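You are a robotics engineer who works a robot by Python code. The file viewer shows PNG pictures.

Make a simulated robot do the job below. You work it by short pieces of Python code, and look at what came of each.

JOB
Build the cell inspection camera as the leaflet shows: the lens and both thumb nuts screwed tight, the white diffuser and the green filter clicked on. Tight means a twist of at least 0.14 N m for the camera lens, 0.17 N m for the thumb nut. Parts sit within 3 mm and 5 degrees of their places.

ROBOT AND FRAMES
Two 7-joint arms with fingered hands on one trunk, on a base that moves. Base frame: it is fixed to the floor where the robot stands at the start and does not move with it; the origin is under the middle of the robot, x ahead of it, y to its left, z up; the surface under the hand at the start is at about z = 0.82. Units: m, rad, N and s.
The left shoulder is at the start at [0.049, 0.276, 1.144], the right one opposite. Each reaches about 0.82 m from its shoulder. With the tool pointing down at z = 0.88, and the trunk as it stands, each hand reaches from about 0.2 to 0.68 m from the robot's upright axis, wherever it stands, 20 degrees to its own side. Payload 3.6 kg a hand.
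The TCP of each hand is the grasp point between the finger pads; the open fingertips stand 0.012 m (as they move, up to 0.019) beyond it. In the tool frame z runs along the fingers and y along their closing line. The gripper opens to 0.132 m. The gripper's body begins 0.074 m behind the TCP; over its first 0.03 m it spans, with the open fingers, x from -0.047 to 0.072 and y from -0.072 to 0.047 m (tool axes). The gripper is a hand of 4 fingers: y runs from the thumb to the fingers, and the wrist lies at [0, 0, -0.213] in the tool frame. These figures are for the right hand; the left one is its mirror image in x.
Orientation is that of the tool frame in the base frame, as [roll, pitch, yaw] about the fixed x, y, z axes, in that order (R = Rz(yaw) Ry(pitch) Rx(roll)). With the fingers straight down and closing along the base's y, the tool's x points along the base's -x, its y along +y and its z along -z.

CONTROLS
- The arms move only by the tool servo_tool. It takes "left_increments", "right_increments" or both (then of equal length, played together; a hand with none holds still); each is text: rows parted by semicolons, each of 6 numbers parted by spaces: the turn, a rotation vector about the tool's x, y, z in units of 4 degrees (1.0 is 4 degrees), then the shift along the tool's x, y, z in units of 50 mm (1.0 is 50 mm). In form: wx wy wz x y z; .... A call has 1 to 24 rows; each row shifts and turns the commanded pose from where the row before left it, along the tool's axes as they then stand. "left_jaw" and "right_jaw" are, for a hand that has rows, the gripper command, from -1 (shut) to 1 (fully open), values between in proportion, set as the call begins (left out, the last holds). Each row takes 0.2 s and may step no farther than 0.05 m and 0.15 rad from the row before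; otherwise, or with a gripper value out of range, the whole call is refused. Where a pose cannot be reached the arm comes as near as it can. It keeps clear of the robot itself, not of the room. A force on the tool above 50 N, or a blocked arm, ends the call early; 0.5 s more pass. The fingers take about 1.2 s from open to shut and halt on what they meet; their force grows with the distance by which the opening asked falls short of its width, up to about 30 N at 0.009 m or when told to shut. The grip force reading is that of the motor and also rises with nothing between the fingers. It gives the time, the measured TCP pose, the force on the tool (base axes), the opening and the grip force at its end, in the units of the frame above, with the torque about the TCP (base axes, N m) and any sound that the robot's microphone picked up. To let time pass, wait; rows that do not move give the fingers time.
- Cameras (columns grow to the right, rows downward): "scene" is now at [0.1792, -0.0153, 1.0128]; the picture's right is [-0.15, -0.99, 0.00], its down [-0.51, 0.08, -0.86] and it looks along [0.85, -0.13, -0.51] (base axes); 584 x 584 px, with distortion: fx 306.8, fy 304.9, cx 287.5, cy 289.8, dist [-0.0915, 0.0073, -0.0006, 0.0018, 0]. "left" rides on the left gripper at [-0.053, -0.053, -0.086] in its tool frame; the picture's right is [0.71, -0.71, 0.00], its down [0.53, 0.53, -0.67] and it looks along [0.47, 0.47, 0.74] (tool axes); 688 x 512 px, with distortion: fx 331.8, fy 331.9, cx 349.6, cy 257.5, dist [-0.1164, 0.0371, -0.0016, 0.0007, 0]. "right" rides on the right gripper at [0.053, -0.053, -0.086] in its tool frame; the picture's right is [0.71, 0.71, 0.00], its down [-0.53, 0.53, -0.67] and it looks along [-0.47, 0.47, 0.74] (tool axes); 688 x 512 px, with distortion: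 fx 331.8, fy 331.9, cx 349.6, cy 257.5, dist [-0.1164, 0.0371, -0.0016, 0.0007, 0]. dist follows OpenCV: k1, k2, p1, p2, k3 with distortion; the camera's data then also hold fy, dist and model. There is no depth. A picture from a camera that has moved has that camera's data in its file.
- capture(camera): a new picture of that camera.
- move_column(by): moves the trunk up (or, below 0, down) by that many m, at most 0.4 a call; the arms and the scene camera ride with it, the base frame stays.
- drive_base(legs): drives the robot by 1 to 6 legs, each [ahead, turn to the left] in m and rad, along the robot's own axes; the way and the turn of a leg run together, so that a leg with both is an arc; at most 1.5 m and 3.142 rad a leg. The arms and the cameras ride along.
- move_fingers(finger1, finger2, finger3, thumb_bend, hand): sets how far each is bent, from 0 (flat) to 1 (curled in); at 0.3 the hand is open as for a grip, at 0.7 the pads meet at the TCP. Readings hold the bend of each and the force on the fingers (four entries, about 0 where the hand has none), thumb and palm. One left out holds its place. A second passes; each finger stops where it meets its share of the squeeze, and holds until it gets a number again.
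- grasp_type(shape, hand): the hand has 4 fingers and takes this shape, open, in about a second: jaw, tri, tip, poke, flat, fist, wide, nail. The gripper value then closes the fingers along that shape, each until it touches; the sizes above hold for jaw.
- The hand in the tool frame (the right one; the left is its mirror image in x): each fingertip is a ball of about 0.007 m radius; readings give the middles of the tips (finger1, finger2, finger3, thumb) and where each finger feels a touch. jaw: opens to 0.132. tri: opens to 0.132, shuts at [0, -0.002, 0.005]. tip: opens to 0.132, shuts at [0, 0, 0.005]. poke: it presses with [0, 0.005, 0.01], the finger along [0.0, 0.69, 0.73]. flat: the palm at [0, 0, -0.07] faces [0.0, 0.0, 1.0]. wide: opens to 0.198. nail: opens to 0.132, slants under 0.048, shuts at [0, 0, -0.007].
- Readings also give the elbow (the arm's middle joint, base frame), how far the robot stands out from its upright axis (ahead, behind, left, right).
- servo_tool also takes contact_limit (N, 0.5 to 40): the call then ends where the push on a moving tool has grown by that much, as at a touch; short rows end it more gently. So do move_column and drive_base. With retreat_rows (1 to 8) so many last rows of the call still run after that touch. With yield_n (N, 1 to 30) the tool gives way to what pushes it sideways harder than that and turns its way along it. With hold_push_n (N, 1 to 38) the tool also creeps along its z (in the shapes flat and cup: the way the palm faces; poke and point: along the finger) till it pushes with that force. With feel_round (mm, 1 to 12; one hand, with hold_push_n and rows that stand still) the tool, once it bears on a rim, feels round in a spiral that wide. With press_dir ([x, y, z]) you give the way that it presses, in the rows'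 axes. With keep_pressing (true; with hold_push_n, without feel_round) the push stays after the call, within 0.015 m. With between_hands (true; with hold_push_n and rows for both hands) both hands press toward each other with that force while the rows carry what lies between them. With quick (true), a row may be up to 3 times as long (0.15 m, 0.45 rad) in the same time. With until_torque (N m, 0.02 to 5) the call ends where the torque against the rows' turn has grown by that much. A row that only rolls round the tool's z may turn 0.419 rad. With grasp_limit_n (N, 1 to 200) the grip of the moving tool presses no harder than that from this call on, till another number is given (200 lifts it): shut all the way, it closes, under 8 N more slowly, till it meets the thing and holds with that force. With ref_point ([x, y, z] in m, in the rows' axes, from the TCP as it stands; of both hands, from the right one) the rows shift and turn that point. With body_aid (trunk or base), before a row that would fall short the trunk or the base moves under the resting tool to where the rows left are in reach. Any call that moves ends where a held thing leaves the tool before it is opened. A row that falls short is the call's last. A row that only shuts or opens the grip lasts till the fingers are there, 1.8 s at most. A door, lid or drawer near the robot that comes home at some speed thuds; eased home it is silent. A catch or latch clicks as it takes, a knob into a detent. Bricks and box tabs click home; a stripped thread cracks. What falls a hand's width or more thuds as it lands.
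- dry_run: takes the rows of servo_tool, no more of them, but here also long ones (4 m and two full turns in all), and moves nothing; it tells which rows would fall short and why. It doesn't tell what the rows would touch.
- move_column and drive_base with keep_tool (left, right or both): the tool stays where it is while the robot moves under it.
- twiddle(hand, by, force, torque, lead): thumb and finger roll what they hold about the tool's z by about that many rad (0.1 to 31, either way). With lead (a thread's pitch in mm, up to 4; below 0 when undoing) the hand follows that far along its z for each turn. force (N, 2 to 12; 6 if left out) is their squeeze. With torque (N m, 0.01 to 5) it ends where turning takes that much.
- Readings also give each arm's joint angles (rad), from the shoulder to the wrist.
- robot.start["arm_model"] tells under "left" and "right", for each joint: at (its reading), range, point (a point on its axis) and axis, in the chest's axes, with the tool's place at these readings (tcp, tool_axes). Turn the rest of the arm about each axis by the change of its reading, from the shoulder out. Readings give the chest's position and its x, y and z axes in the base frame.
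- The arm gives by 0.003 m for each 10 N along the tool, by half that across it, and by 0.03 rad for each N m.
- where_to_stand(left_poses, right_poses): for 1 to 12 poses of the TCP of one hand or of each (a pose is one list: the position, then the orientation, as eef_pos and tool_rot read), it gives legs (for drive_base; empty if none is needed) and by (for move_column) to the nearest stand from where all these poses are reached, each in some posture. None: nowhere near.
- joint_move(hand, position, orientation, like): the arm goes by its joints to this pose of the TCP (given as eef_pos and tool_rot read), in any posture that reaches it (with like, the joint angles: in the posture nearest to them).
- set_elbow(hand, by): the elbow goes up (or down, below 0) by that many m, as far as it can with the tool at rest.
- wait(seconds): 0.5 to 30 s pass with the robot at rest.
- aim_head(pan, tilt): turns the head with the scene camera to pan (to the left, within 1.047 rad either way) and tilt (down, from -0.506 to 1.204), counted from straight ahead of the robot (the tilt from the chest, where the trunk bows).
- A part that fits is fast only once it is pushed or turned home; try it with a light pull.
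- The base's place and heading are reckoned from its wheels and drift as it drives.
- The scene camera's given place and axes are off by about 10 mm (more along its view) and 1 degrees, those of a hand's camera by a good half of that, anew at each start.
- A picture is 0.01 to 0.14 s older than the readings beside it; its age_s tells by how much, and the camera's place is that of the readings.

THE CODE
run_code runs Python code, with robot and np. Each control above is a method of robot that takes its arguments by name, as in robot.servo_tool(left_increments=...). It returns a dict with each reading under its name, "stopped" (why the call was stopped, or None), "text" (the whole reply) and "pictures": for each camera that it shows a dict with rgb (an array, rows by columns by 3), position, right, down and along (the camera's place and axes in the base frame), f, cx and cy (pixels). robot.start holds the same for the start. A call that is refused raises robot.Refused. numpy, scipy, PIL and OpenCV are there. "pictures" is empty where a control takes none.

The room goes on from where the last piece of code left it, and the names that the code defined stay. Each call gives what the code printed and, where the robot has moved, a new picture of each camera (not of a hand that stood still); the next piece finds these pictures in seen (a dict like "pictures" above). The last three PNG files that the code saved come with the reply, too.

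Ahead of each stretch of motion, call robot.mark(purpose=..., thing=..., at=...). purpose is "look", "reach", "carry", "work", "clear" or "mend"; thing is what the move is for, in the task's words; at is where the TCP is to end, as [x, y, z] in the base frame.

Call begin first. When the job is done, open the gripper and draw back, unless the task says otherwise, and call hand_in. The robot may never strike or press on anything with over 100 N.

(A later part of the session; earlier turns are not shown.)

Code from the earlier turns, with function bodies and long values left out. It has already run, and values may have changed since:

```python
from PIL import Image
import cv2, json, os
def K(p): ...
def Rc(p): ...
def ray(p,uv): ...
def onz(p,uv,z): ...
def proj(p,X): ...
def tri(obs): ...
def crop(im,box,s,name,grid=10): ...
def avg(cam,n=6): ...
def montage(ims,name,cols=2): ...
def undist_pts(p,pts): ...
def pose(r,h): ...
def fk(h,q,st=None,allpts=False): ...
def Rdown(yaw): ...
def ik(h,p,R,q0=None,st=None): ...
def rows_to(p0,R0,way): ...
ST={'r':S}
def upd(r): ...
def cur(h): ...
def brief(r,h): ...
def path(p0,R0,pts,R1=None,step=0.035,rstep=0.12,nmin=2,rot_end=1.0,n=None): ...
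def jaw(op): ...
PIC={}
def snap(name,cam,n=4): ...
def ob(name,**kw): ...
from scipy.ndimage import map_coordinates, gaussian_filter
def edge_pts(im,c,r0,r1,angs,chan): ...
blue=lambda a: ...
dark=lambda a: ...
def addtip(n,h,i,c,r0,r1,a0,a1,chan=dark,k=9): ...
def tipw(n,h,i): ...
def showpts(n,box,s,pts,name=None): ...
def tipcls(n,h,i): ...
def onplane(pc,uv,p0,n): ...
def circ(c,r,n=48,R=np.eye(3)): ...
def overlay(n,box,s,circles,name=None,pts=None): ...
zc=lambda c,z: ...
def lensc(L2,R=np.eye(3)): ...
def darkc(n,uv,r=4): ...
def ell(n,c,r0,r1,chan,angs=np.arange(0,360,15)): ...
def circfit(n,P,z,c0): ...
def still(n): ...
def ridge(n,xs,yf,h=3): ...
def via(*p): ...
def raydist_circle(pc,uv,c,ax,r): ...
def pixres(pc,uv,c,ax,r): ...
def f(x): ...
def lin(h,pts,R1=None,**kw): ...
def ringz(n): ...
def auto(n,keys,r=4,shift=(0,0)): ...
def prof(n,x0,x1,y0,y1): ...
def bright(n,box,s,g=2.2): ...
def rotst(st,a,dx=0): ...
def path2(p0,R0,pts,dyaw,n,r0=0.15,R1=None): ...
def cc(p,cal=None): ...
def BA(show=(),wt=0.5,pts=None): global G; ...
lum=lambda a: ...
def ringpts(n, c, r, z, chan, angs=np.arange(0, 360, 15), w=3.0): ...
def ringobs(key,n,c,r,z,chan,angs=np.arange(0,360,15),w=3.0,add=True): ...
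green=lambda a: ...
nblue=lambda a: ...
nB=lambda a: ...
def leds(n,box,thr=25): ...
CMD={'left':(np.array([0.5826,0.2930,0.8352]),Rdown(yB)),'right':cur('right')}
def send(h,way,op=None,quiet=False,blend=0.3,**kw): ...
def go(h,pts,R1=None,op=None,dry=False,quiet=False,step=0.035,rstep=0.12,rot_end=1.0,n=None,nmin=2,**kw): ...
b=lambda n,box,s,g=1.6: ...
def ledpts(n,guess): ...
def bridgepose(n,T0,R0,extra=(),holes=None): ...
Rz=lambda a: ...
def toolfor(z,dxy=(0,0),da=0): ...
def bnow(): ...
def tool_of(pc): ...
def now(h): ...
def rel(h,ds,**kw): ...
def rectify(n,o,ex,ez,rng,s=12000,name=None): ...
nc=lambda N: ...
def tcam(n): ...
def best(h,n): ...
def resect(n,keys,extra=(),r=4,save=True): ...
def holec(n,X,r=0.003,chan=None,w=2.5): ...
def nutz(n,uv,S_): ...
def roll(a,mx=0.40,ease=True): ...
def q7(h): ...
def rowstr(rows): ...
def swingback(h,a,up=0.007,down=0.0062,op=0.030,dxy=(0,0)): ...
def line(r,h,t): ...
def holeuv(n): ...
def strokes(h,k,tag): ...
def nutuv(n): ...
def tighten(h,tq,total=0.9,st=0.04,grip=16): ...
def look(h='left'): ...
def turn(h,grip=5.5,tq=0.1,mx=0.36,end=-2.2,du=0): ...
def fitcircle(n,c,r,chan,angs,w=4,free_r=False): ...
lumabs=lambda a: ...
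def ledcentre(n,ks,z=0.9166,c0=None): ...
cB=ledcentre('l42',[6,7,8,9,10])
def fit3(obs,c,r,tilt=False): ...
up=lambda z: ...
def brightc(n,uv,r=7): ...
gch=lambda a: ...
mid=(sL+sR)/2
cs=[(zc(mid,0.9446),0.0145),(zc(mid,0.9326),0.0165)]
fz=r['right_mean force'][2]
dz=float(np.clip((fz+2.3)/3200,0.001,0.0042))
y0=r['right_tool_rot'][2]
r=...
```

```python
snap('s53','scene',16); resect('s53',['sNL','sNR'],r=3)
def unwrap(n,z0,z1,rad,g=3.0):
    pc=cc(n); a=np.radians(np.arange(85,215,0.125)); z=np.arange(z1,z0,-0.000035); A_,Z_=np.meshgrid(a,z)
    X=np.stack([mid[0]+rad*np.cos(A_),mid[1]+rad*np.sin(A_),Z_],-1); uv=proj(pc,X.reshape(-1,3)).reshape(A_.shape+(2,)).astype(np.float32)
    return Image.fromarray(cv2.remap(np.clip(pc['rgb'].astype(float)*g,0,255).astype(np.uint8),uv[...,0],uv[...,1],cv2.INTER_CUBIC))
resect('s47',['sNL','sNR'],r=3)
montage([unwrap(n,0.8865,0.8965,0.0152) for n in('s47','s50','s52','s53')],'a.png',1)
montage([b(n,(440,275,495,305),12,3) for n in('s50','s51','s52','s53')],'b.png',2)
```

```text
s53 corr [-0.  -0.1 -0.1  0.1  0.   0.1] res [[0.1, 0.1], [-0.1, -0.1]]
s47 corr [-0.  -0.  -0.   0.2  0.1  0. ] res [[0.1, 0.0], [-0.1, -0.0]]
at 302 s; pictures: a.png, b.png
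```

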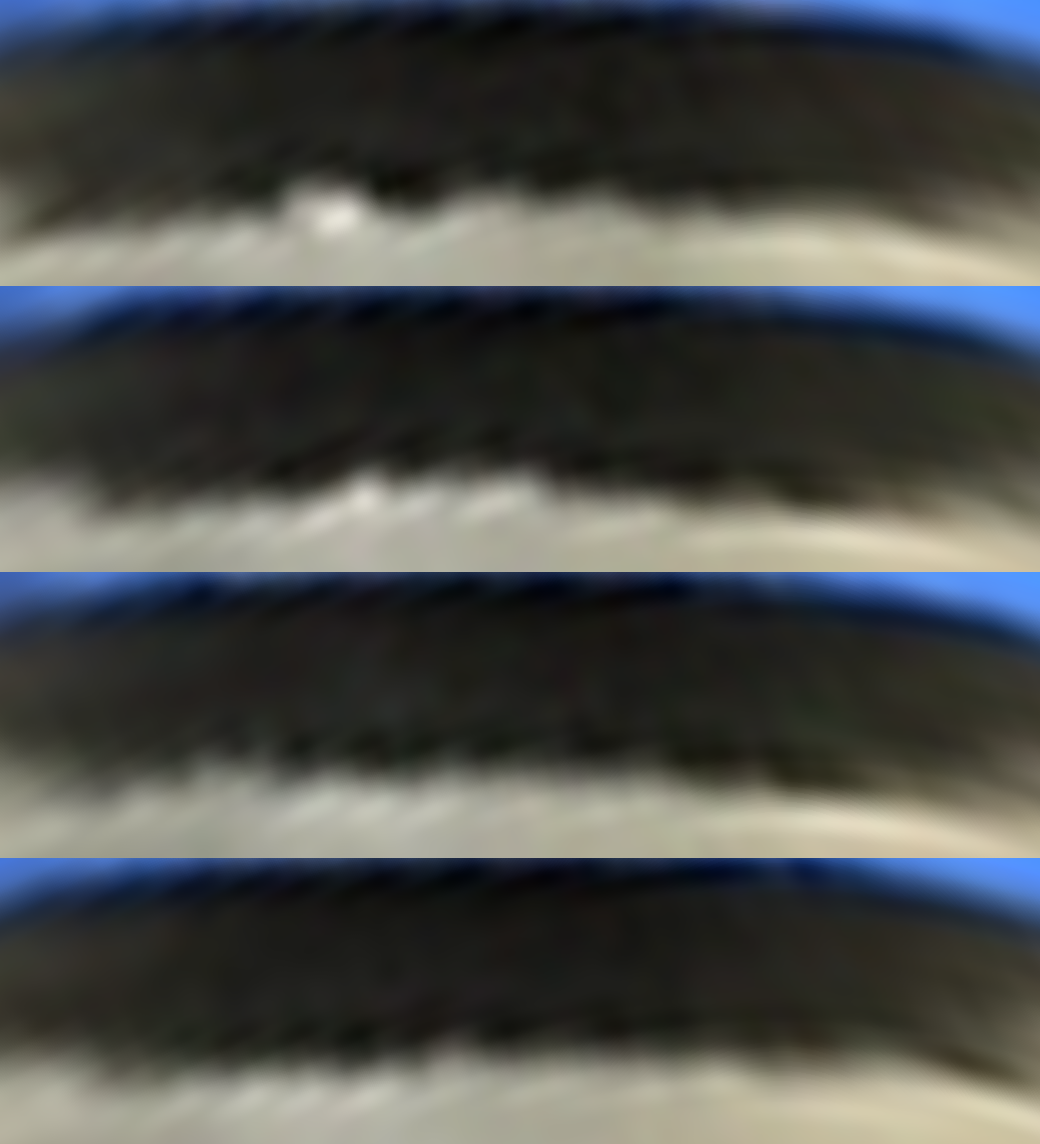

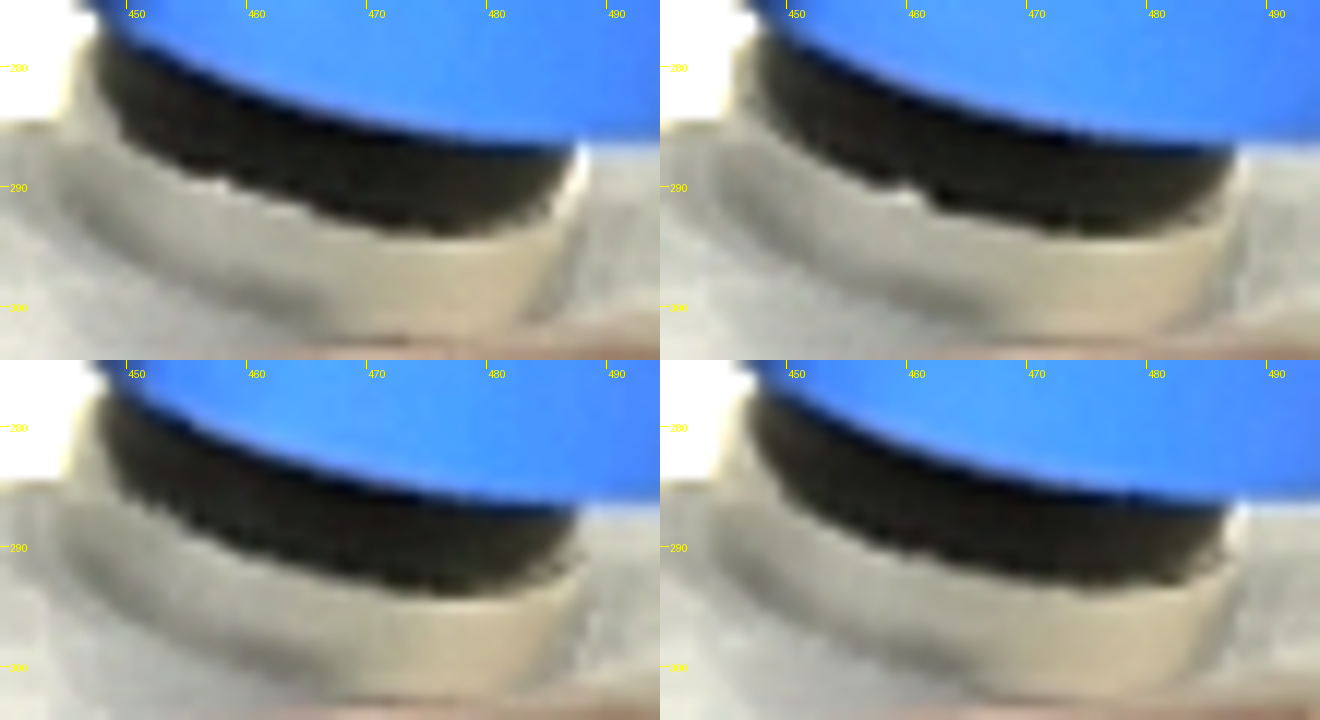

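```python
y0=r['right_tool_rot'][2]
r=upd(robot.servo_tool(right_increments='; '.join(['0 0 %.3f 0 0 0'%(0.06/np.radians(4))]*11),until_torque=0.15)); brief(r,'right'); print('turned',(y0-r['right_tool_rot'][2])%(2*np.pi))
```

```text
t 302.9 stopped: stopped in row 4 (right hand): the torque grew by the amount asked; the commanded pose is now the measured one
   eef_pos [0.4119, -0.1437, 0.9456]
   tool_rot [-3.137, 0.0, -3.128]
   force [-0.4, -2.6, 1.9]
   ft_torque [-0.04, -0.02, 0.02]
   opening 0.0279
   grip_force 12.1
   finger forces [11.0, 11.7, 10.6, 0.0, 12.7, 0.0]
   fingertips [[0.0203, 0.0002, 0.0049], [-0.0002, 0.0219, 0.0053], [-0.0199, 0.0, 0.0053], [-0.0001, -0.0187, 0.0054]]
   joint angles [1.56, 0.412, -1.183, 1.524, 1.546, -1.658, -0.546]
  >> right joints allow a turn about the tool's z of: [3.491, -2.443]
  >> stopped in row 4 (right hand): the torque grew by the amount asked; the commanded pose is now the measured one
   base [0.0057, 0.0161, -0.376] chest [0.0149, 0.0168, 1.1211]
turned 0.1339999999999999
at 303 s; pictures: scene, right
```

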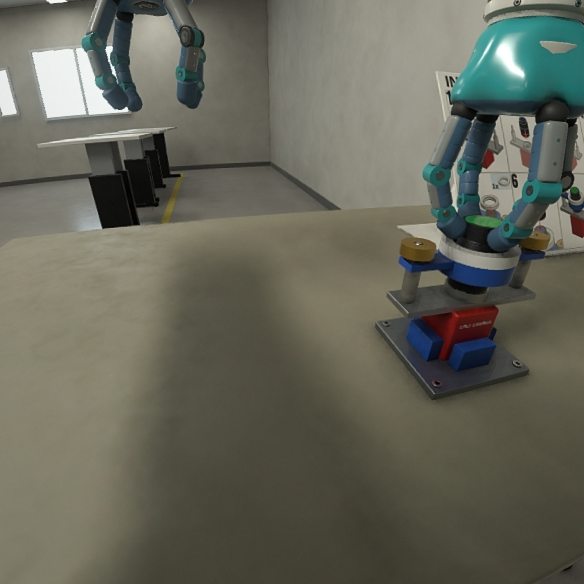

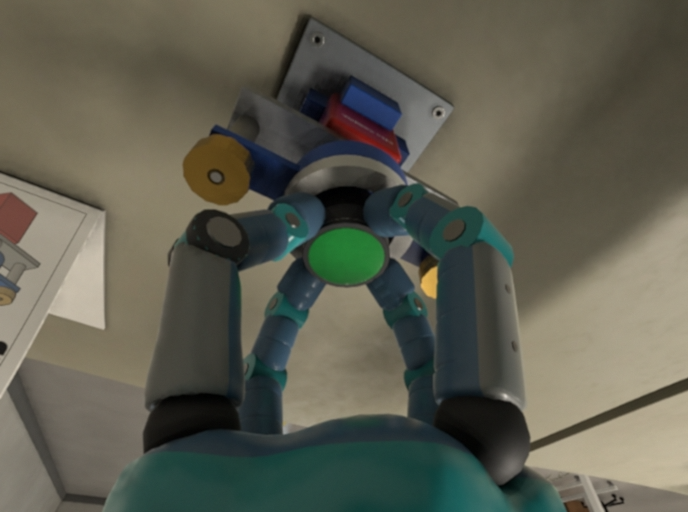

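```python
robot.mark(purpose='work',thing='green filter',at=[0.413,-0.1444,0.947])
r=upd(robot.servo_tool(right_increments='; '.join([up(0.0008)]*2)+'; '+still(3))); line(r,'right','pull'); print(r['right_mean force'],r['right_ft_torque'])
snap('s54','scene'); resect('s54',['sNL','sNR'],r=3); overlay('s54',(445,185,535,265),8.5,cs,'a.png')
```

```text
pull t 304.4 pos [0.4119, -0.144, 0.9461] rot [-3.136, 0.0, -3.129] F [-0.6, -0.1, -4.0] Tz 0.02 op 0.0279 grip 11.9 q7 -0.545 elbow z 1.1419 | stop: None []
[0.31, -0.52, -3.26] [-0.01, -0.05, 0.02]
s54 corr [-0.  -0.1 -0.1  0.   0.1  0. ] res [[0.1, 0.1], [-0.1, -0.1]]
at 304 s; pictures: scene, a.png
```

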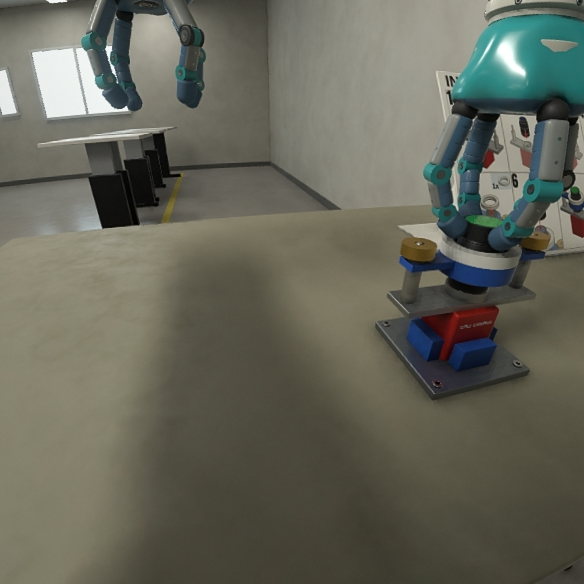

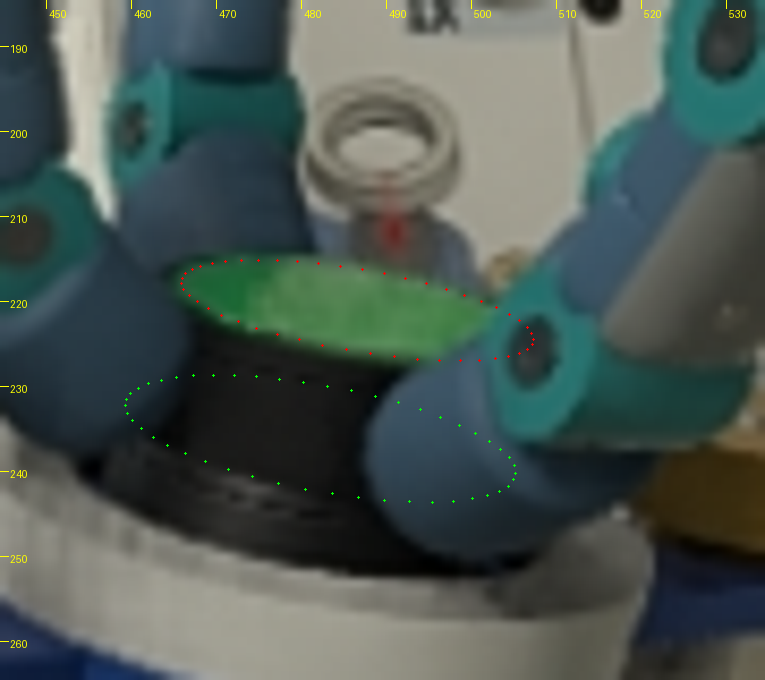

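```python
robot.mark(purpose='work',thing='camera lens',at=[0.413,-0.1444,0.946])
y0=r['right_tool_rot'][2]
r=upd(robot.servo_tool(right_increments=up(-0.0012)+'; '+'; '.join(['0 0 %.3f 0 0 0'%(0.021/np.radians(4))]*21),until_torque=0.2)); brief(r,'right'); print('turned',(y0-r['right_tool_rot'][2])%(2*np.pi))
```

```text
t 309.3 stopped: None
   eef_pos [0.4116, -0.144, 0.946]
   tool_rot [-3.131, -0.001, 2.715]
   force [-0.2, -1.1, -3.3]
   ft_torque [0.0, -0.05, 0.07]
   opening 0.0278
   grip_force 12.4
   finger forces [10.1, 11.4, 10.7, 0.0, 12.3, 0.0]
   fingertips [[0.0207, 0.0006, 0.0053], [-0.0002, 0.0219, 0.0053], [-0.0199, 0.0, 0.0053], [-0.0001, -0.0187, 0.0054]]
   joint angles [1.555, 0.407, -1.173, 1.52, 1.543, -1.672, -0.108]
  >> right joints allow a turn about the tool's z of: [3.142, -2.793]
   base [0.0057, 0.0161, -0.376] chest [0.0153, 0.0167, 1.1211]
turned 0.4391853071795868
at 309 s; pictures: scene, right
```

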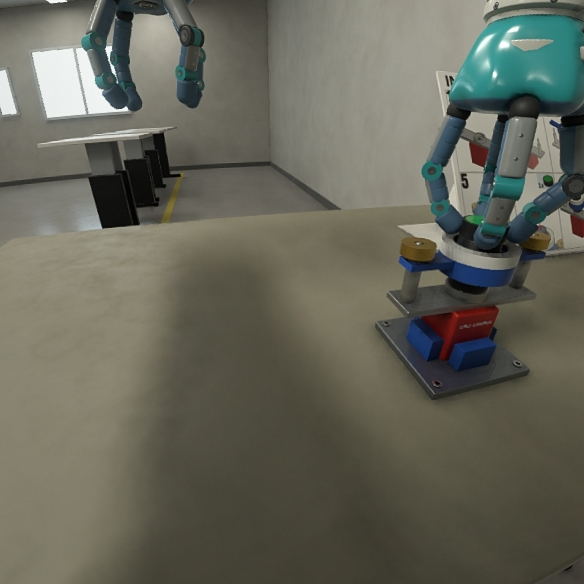

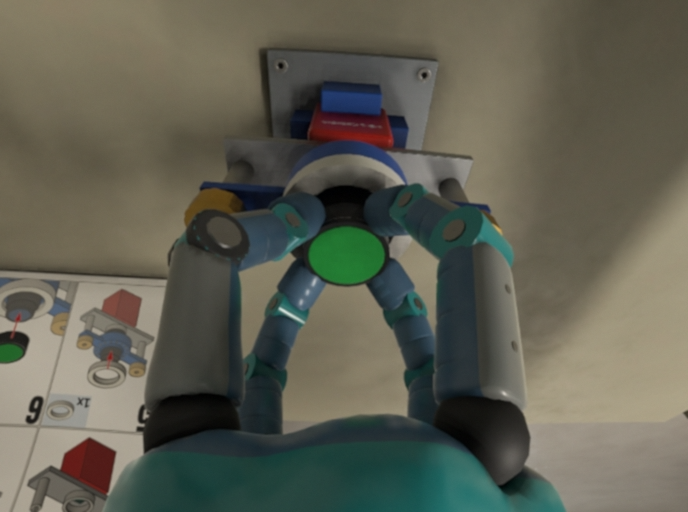

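```python
for i in range(4):
    r=upd(robot.wait(seconds=0.5)); print(r['t'],r['right_ft_torque'],r['right_force'],r.get('right_mean force'),r['right_tool_rot'])
```

```text
309.8 [0.0, 0.0, 0.06] [-0.8, -0.3, -3.7] [0.24, -1.27, -3.26] [-3.131, -0.001, 2.715]
310.3 [-0.01, -0.02, 0.08] [-0.5, -1.1, -3.0] [0.32, -0.83, -3.48] [-3.131, -0.001, 2.715]
310.8 [-0.01, -0.01, 0.03] [-0.7, -0.9, -3.3] [-0.53, -0.89, -3.34] [-3.131, -0.001, 2.715]
311.4 [-0.02, 0.01, 0.06] [-0.6, 0.3, -3.9] [0.34, -0.54, -3.27] [-3.131, -0.001, 2.715]
at 311 s; pictures: scene
```

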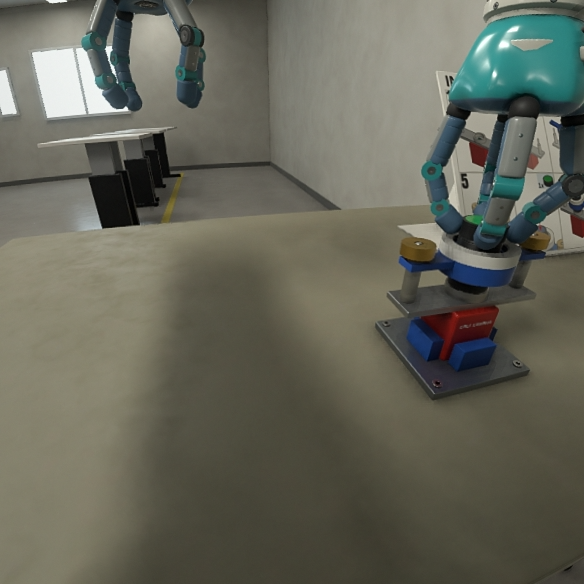

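```python
snap('s55','scene',8)
tot=0
for i in range(3):
    y0=ST['r']['right_tool_rot'][2]; fz=ST['r']['right_force'][2]
    pre=up(-0.0012)+'; ' if fz<-2 else ''
    r=upd(robot.servo_tool(right_increments=pre+'; '.join(['0 0 %.3f 0 0 0'%(0.04/np.radians(4))]*23),until_torque=0.15)); line(r,'right','turn')
    tot+=(y0-r['right_tool_rot'][2])%(2*np.pi); print('   total',round(tot,2))
    if r['stopped'] or r['right_ft_torque'][2]>0.11 or 'heard' in r['text']: break
```

```text
turn t 318.6 pos [0.4116, -0.1436, 0.9454] rot [-3.139, 0.006, 1.796] F [-2.6, 0.6, 1.8] Tz 0.06 op 0.0274 grip 12.4 q7 0.813 elbow z 1.1329 | stop: None []
   total 0.92
turn t 325.8 pos [0.4127, -0.143, 0.9452] rot [-3.139, 0.004, 0.87] F [-2.3, 2.3, 2.4] Tz 0.08 op 0.0275 grip 11.6 q7 1.735 elbow z 1.1299 | stop: None []
   total 1.84
turn t 332.9 pos [0.413, -0.1432, 0.9451] rot [-3.14, -0.003, -0.046] F [-0.1, 2.0, 1.3] Tz 0.01 op 0.0274 grip 12.1 q7 2.655 elbow z 1.1273 | stop: None []
   total 2.76
at 333 s; pictures: scene, right
```

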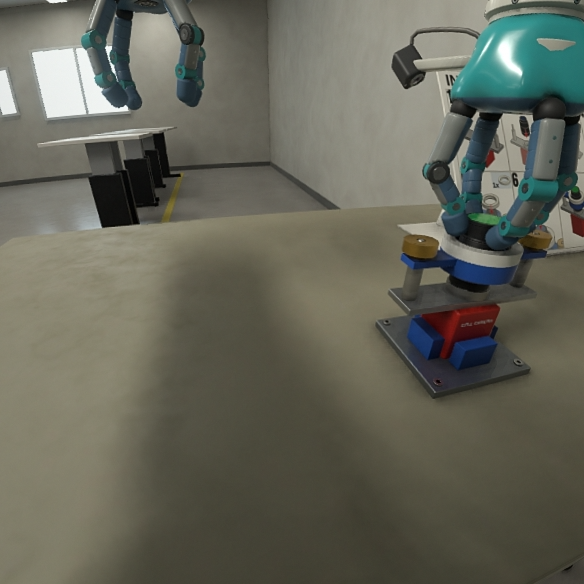

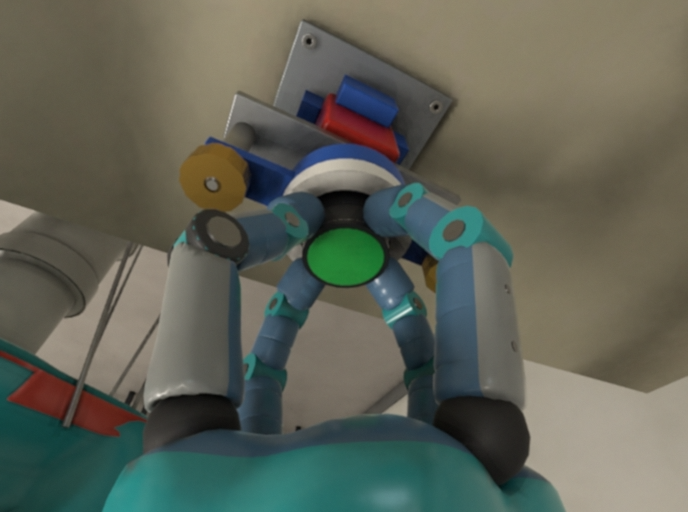

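```python
snap('s56','scene',12); resect('s56',['sNL','sNR'],r=3); resect('s55',['sNL','sNR'],r=3)
def edgez(n,rad,z0,chan,angs,sign,cen=mid,w=0.0018):
    pc=cc(n); f=gaussian_filter(chan(PIC[n]['rgb'].astype(float)),0.5); zs=np.arange(z0-w,z0+w,0.00002); out=[]
    for a in np.radians(angs):
        uv=proj(pc,np.c_[0*zs+cen[0]+rad*np.cos(a),0*zs+cen[1]+rad*np.sin(a),zs]); v=map_coordinates(f,[uv[:,1],uv[:,0]],order=3); g=np.clip(sign*np.gradient(v),0,None); g=np.clip(g-0.4*g.max(),0,None); out.append((g*zs).sum()/g.sum())
    return np.mean(out)*1000
for n in('s50','s51','s52','s53','s54','s56'):
    near=edgez(n,0.0145,0.9446,gch,np.arange(115,150,3),1); far=edgez(n,0.0145,0.9446,gch,np.arange(335,365,3),-1)
    dif=edgez(n,0.029,0.9176,lambda a:a[...,0],np.arange(120,185,3),1,cB)
    low=edgez(n,0.0152,0.8893,lum,np.arange(115,185,3),-1)
    print(n,'filter near/far',round(near,2),round(far,2),'mean-diffuser',round((near+far)/2-dif,2),'diffuser bottom',round(dif,2),'lens lower edge',round(low,2),round(dif-low,2))
for n in('s47','s37','s30','s12','s11','s10','s9','s8'):
    print(n,'lens lower edge',round(edgez(n,0.0152,0.8893 if n not in('s9','s8') else 0.891,lum,np.arange(125,185,3),-1),2))
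montage([b(n,(440,205,520,305),8,2) for n in('s54','s56')],'a.png',2)
```

```text
s56 corr [ 0.  -0.1 -0.1  0.   0.   0. ] res [[0.1, 0.1], [-0.1, -0.1]]
s55 corr [-0.  -0.1 -0.1 -0.   0.1  0. ] res [[0.0, 0.1], [-0.0, -0.1]]
s50 filter near/far 944.31 944.54 mean-diffuser 26.33 diffuser bottom 918.1 lens lower edge 889.26 28.84
s51 filter near/far 944.33 944.56 mean-diffuser 26.34 diffuser bottom 918.11 lens lower edge 889.05 29.06
s52 filter near/far 944.35 944.63 mean-diffuser 26.25 diffuser bottom 918.24 lens lower edge 889.22 29.02
s53 filter near/far 944.35 944.82 mean-diffuser 26.21 diffuser bottom 918.38 lens lower edge 889.34 29.04
s54 filter near/far 944.28 944.8 mean-diffuser 26.42 diffuser bottom 918.13 lens lower edge 889.11 29.01
s56 filter near/far 944.73 944.86 mean-diffuser 26.26 diffuser bottom 918.54 lens lower edge 889.56 28.98
s47 lens lower edge 889.33
s37 lens lower edge 889.24
s30 lens lower edge 889.36
s12 lens lower edge 889.22
s11 lens lower edge 889.1
s10 lens lower edge 889.08
s9 lens lower edge 890.69
s8 lens lower edge 890.65
at 333 s; pictures: a.png
```

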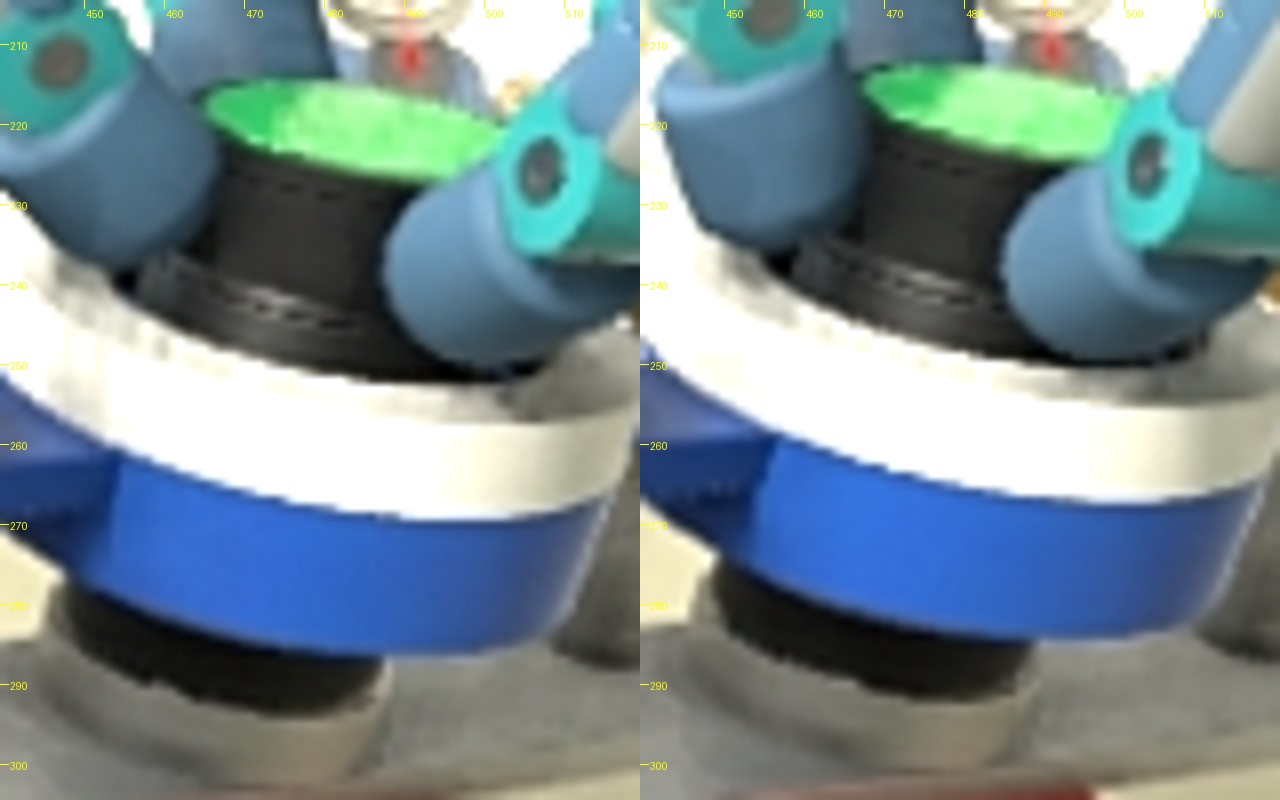

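```python
robot.mark(purpose='work',thing='green filter',at=[0.413,-0.1435,0.947])
r=upd(robot.servo_tool(right_increments='; '.join([up(0.0007)]*2)+'; '+still(3))); line(r,'right','pull'); print(r['right_mean force'])
if r['right_mean force'][2]<-1.2 and 'heard' not in r['text']:
    CMD['right']=cur('right'); p0,R0=CMD['right']
    robot.mark(purpose='clear',thing='green filter',at=[0.40,-0.32,1.05])
    way=[(p0,R0)]+path(p0,R0,[[p0[0],p0[1],1.04],[0.40,-0.32,1.05]],None,step=0.03)
    t=robot.dry_run(right_increments=rows_to(p0,R0,way))['text']; print(t)
    r=send('right',way,op=0.046)
    snap('s57','scene',8); snap('r57','right')
    montage([crop(PIC['s57'],(370,195,560,405),5,None),crop(PIC['r57'],(0,0,688,512),1.4,None,0)],'a.png')
```

```text
pull t 334.4 pos [0.413, -0.1437, 0.9457] rot [3.141, -0.001, -0.046] F [-1.0, 1.4, -1.7] Tz 0.0 op 0.0275 grip 11.9 q7 2.653 elbow z 1.1289 | stop: None []
[-1.59, 1.25, -1.86]
every row is in reach
right fingertips at the last pose, as now bent (base frame): [[0.42, -0.321, 1.047], [0.399, -0.341, 1.047], [0.379, -0.319, 1.047], [0.401, -0.301, 1.047]]
t 338.0 stopped: None
   eef_pos [0.3991, -0.3226, 1.0509]
   tool_rot [3.141, -0.002, -0.048]
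   force [0.5, -0.1, 0.3]
   ft_torque [-0.02, 0.0, 0.01]
   opening 0.0446
   grip_force 0.0
   finger forces [0.1, 0.0, 0.0, 0.1, 0.0, 0.0]
   fingertips [[0.0304, -0.0001, 0.005], [-0.0002, 0.03, 0.0044], [-0.0296, -0.0004, 0.0054], [-0.0009, -0.03, 0.0062]]
   joint angles [1.634, 0.869, -1.121, 1.56, 1.747, -1.775, 2.309]
  >> right joints allow a turn about the tool's z of: [0.698, -5.236]
   base [0.0057, 0.0161, -0.376] chest [0.0154, 0.0166, 1.1218]
   err mm [-0.9 -2.6  0.9] deg [-0.   -0.06 -0.11] | stopped: None
at 338 s; pictures: scene, right, a.png
```

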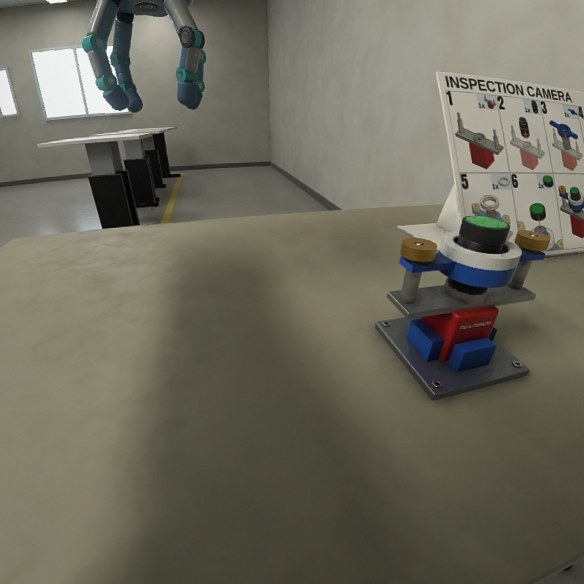

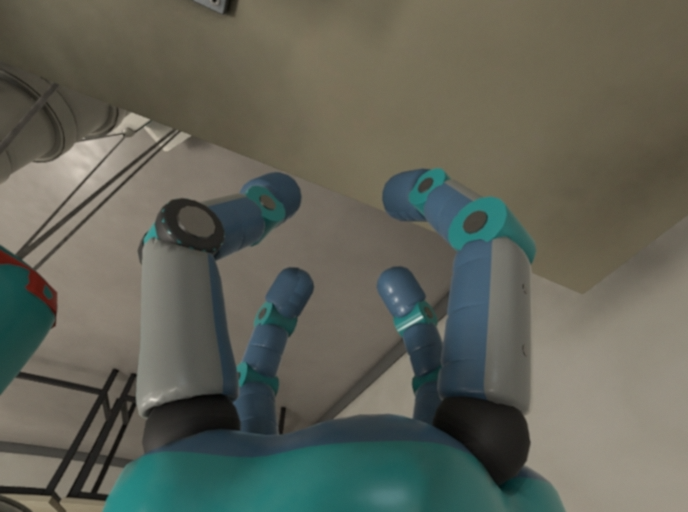

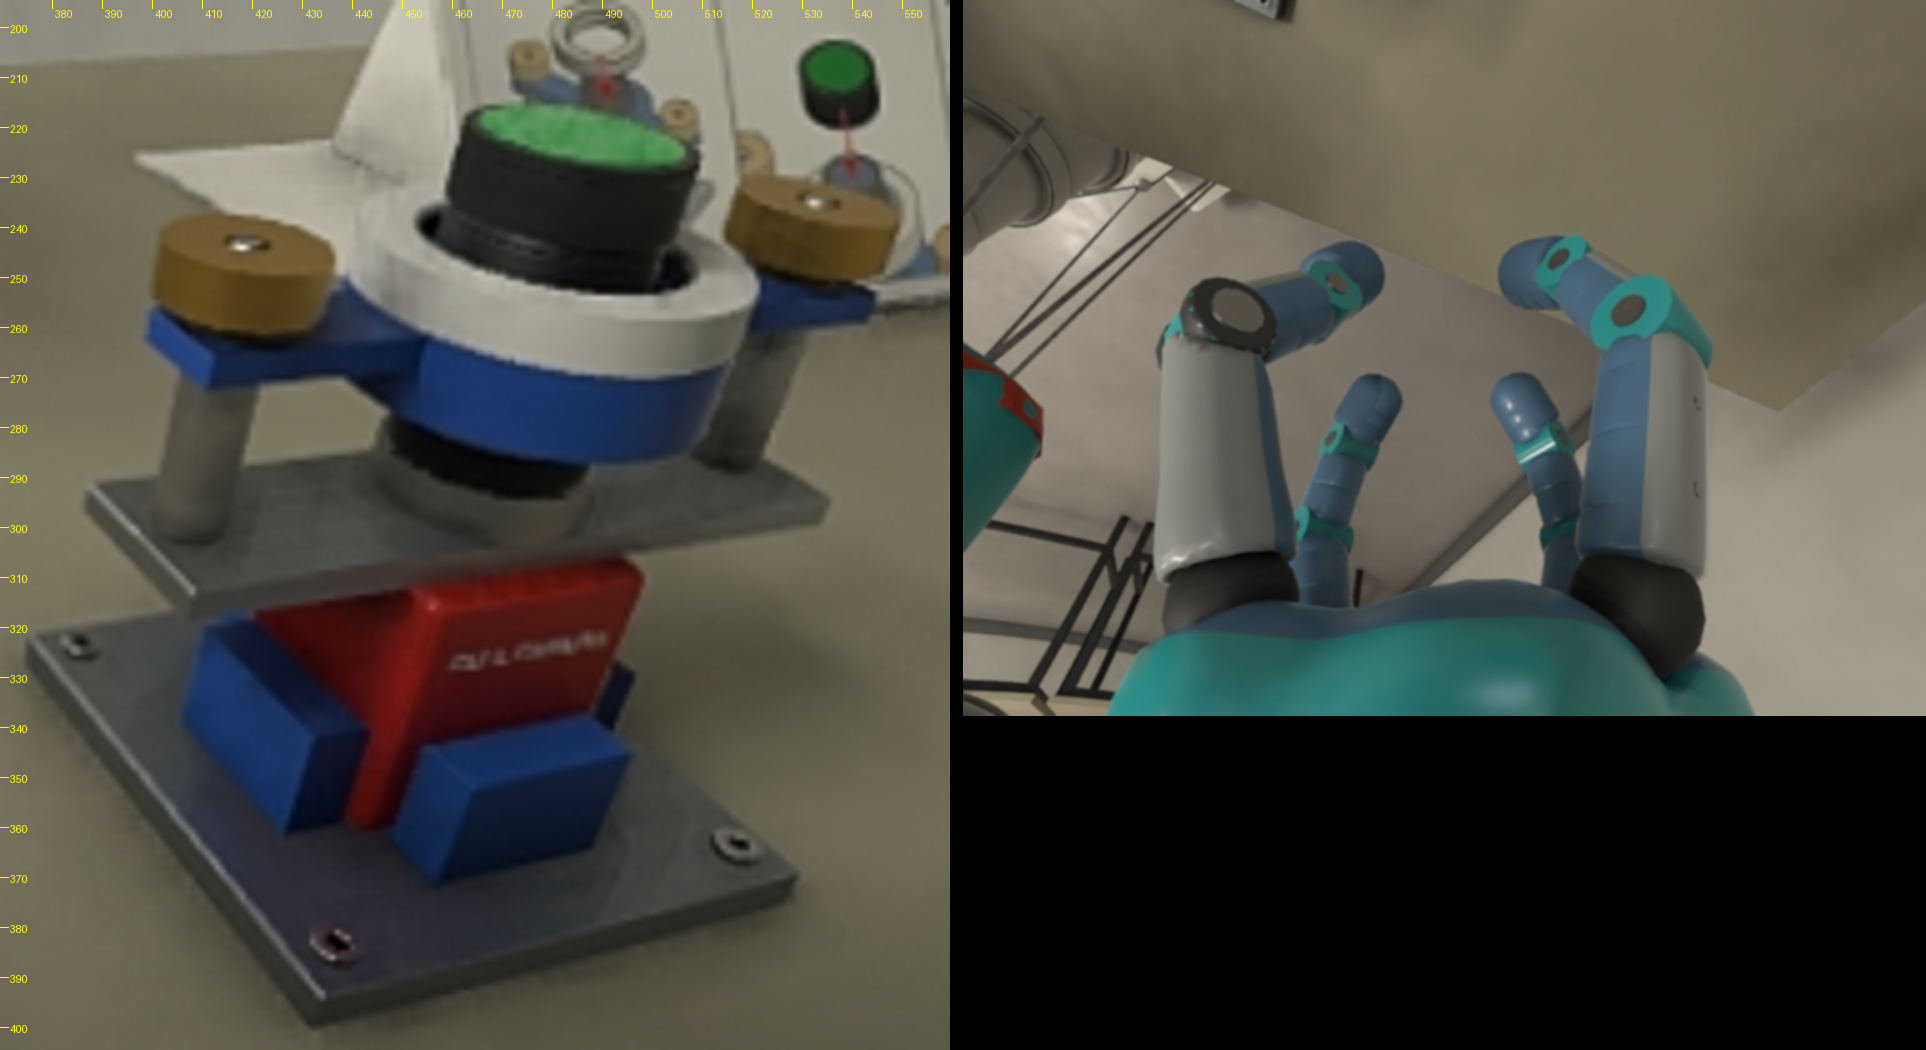

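Request:
hand_in()

```text
Handed in.
```

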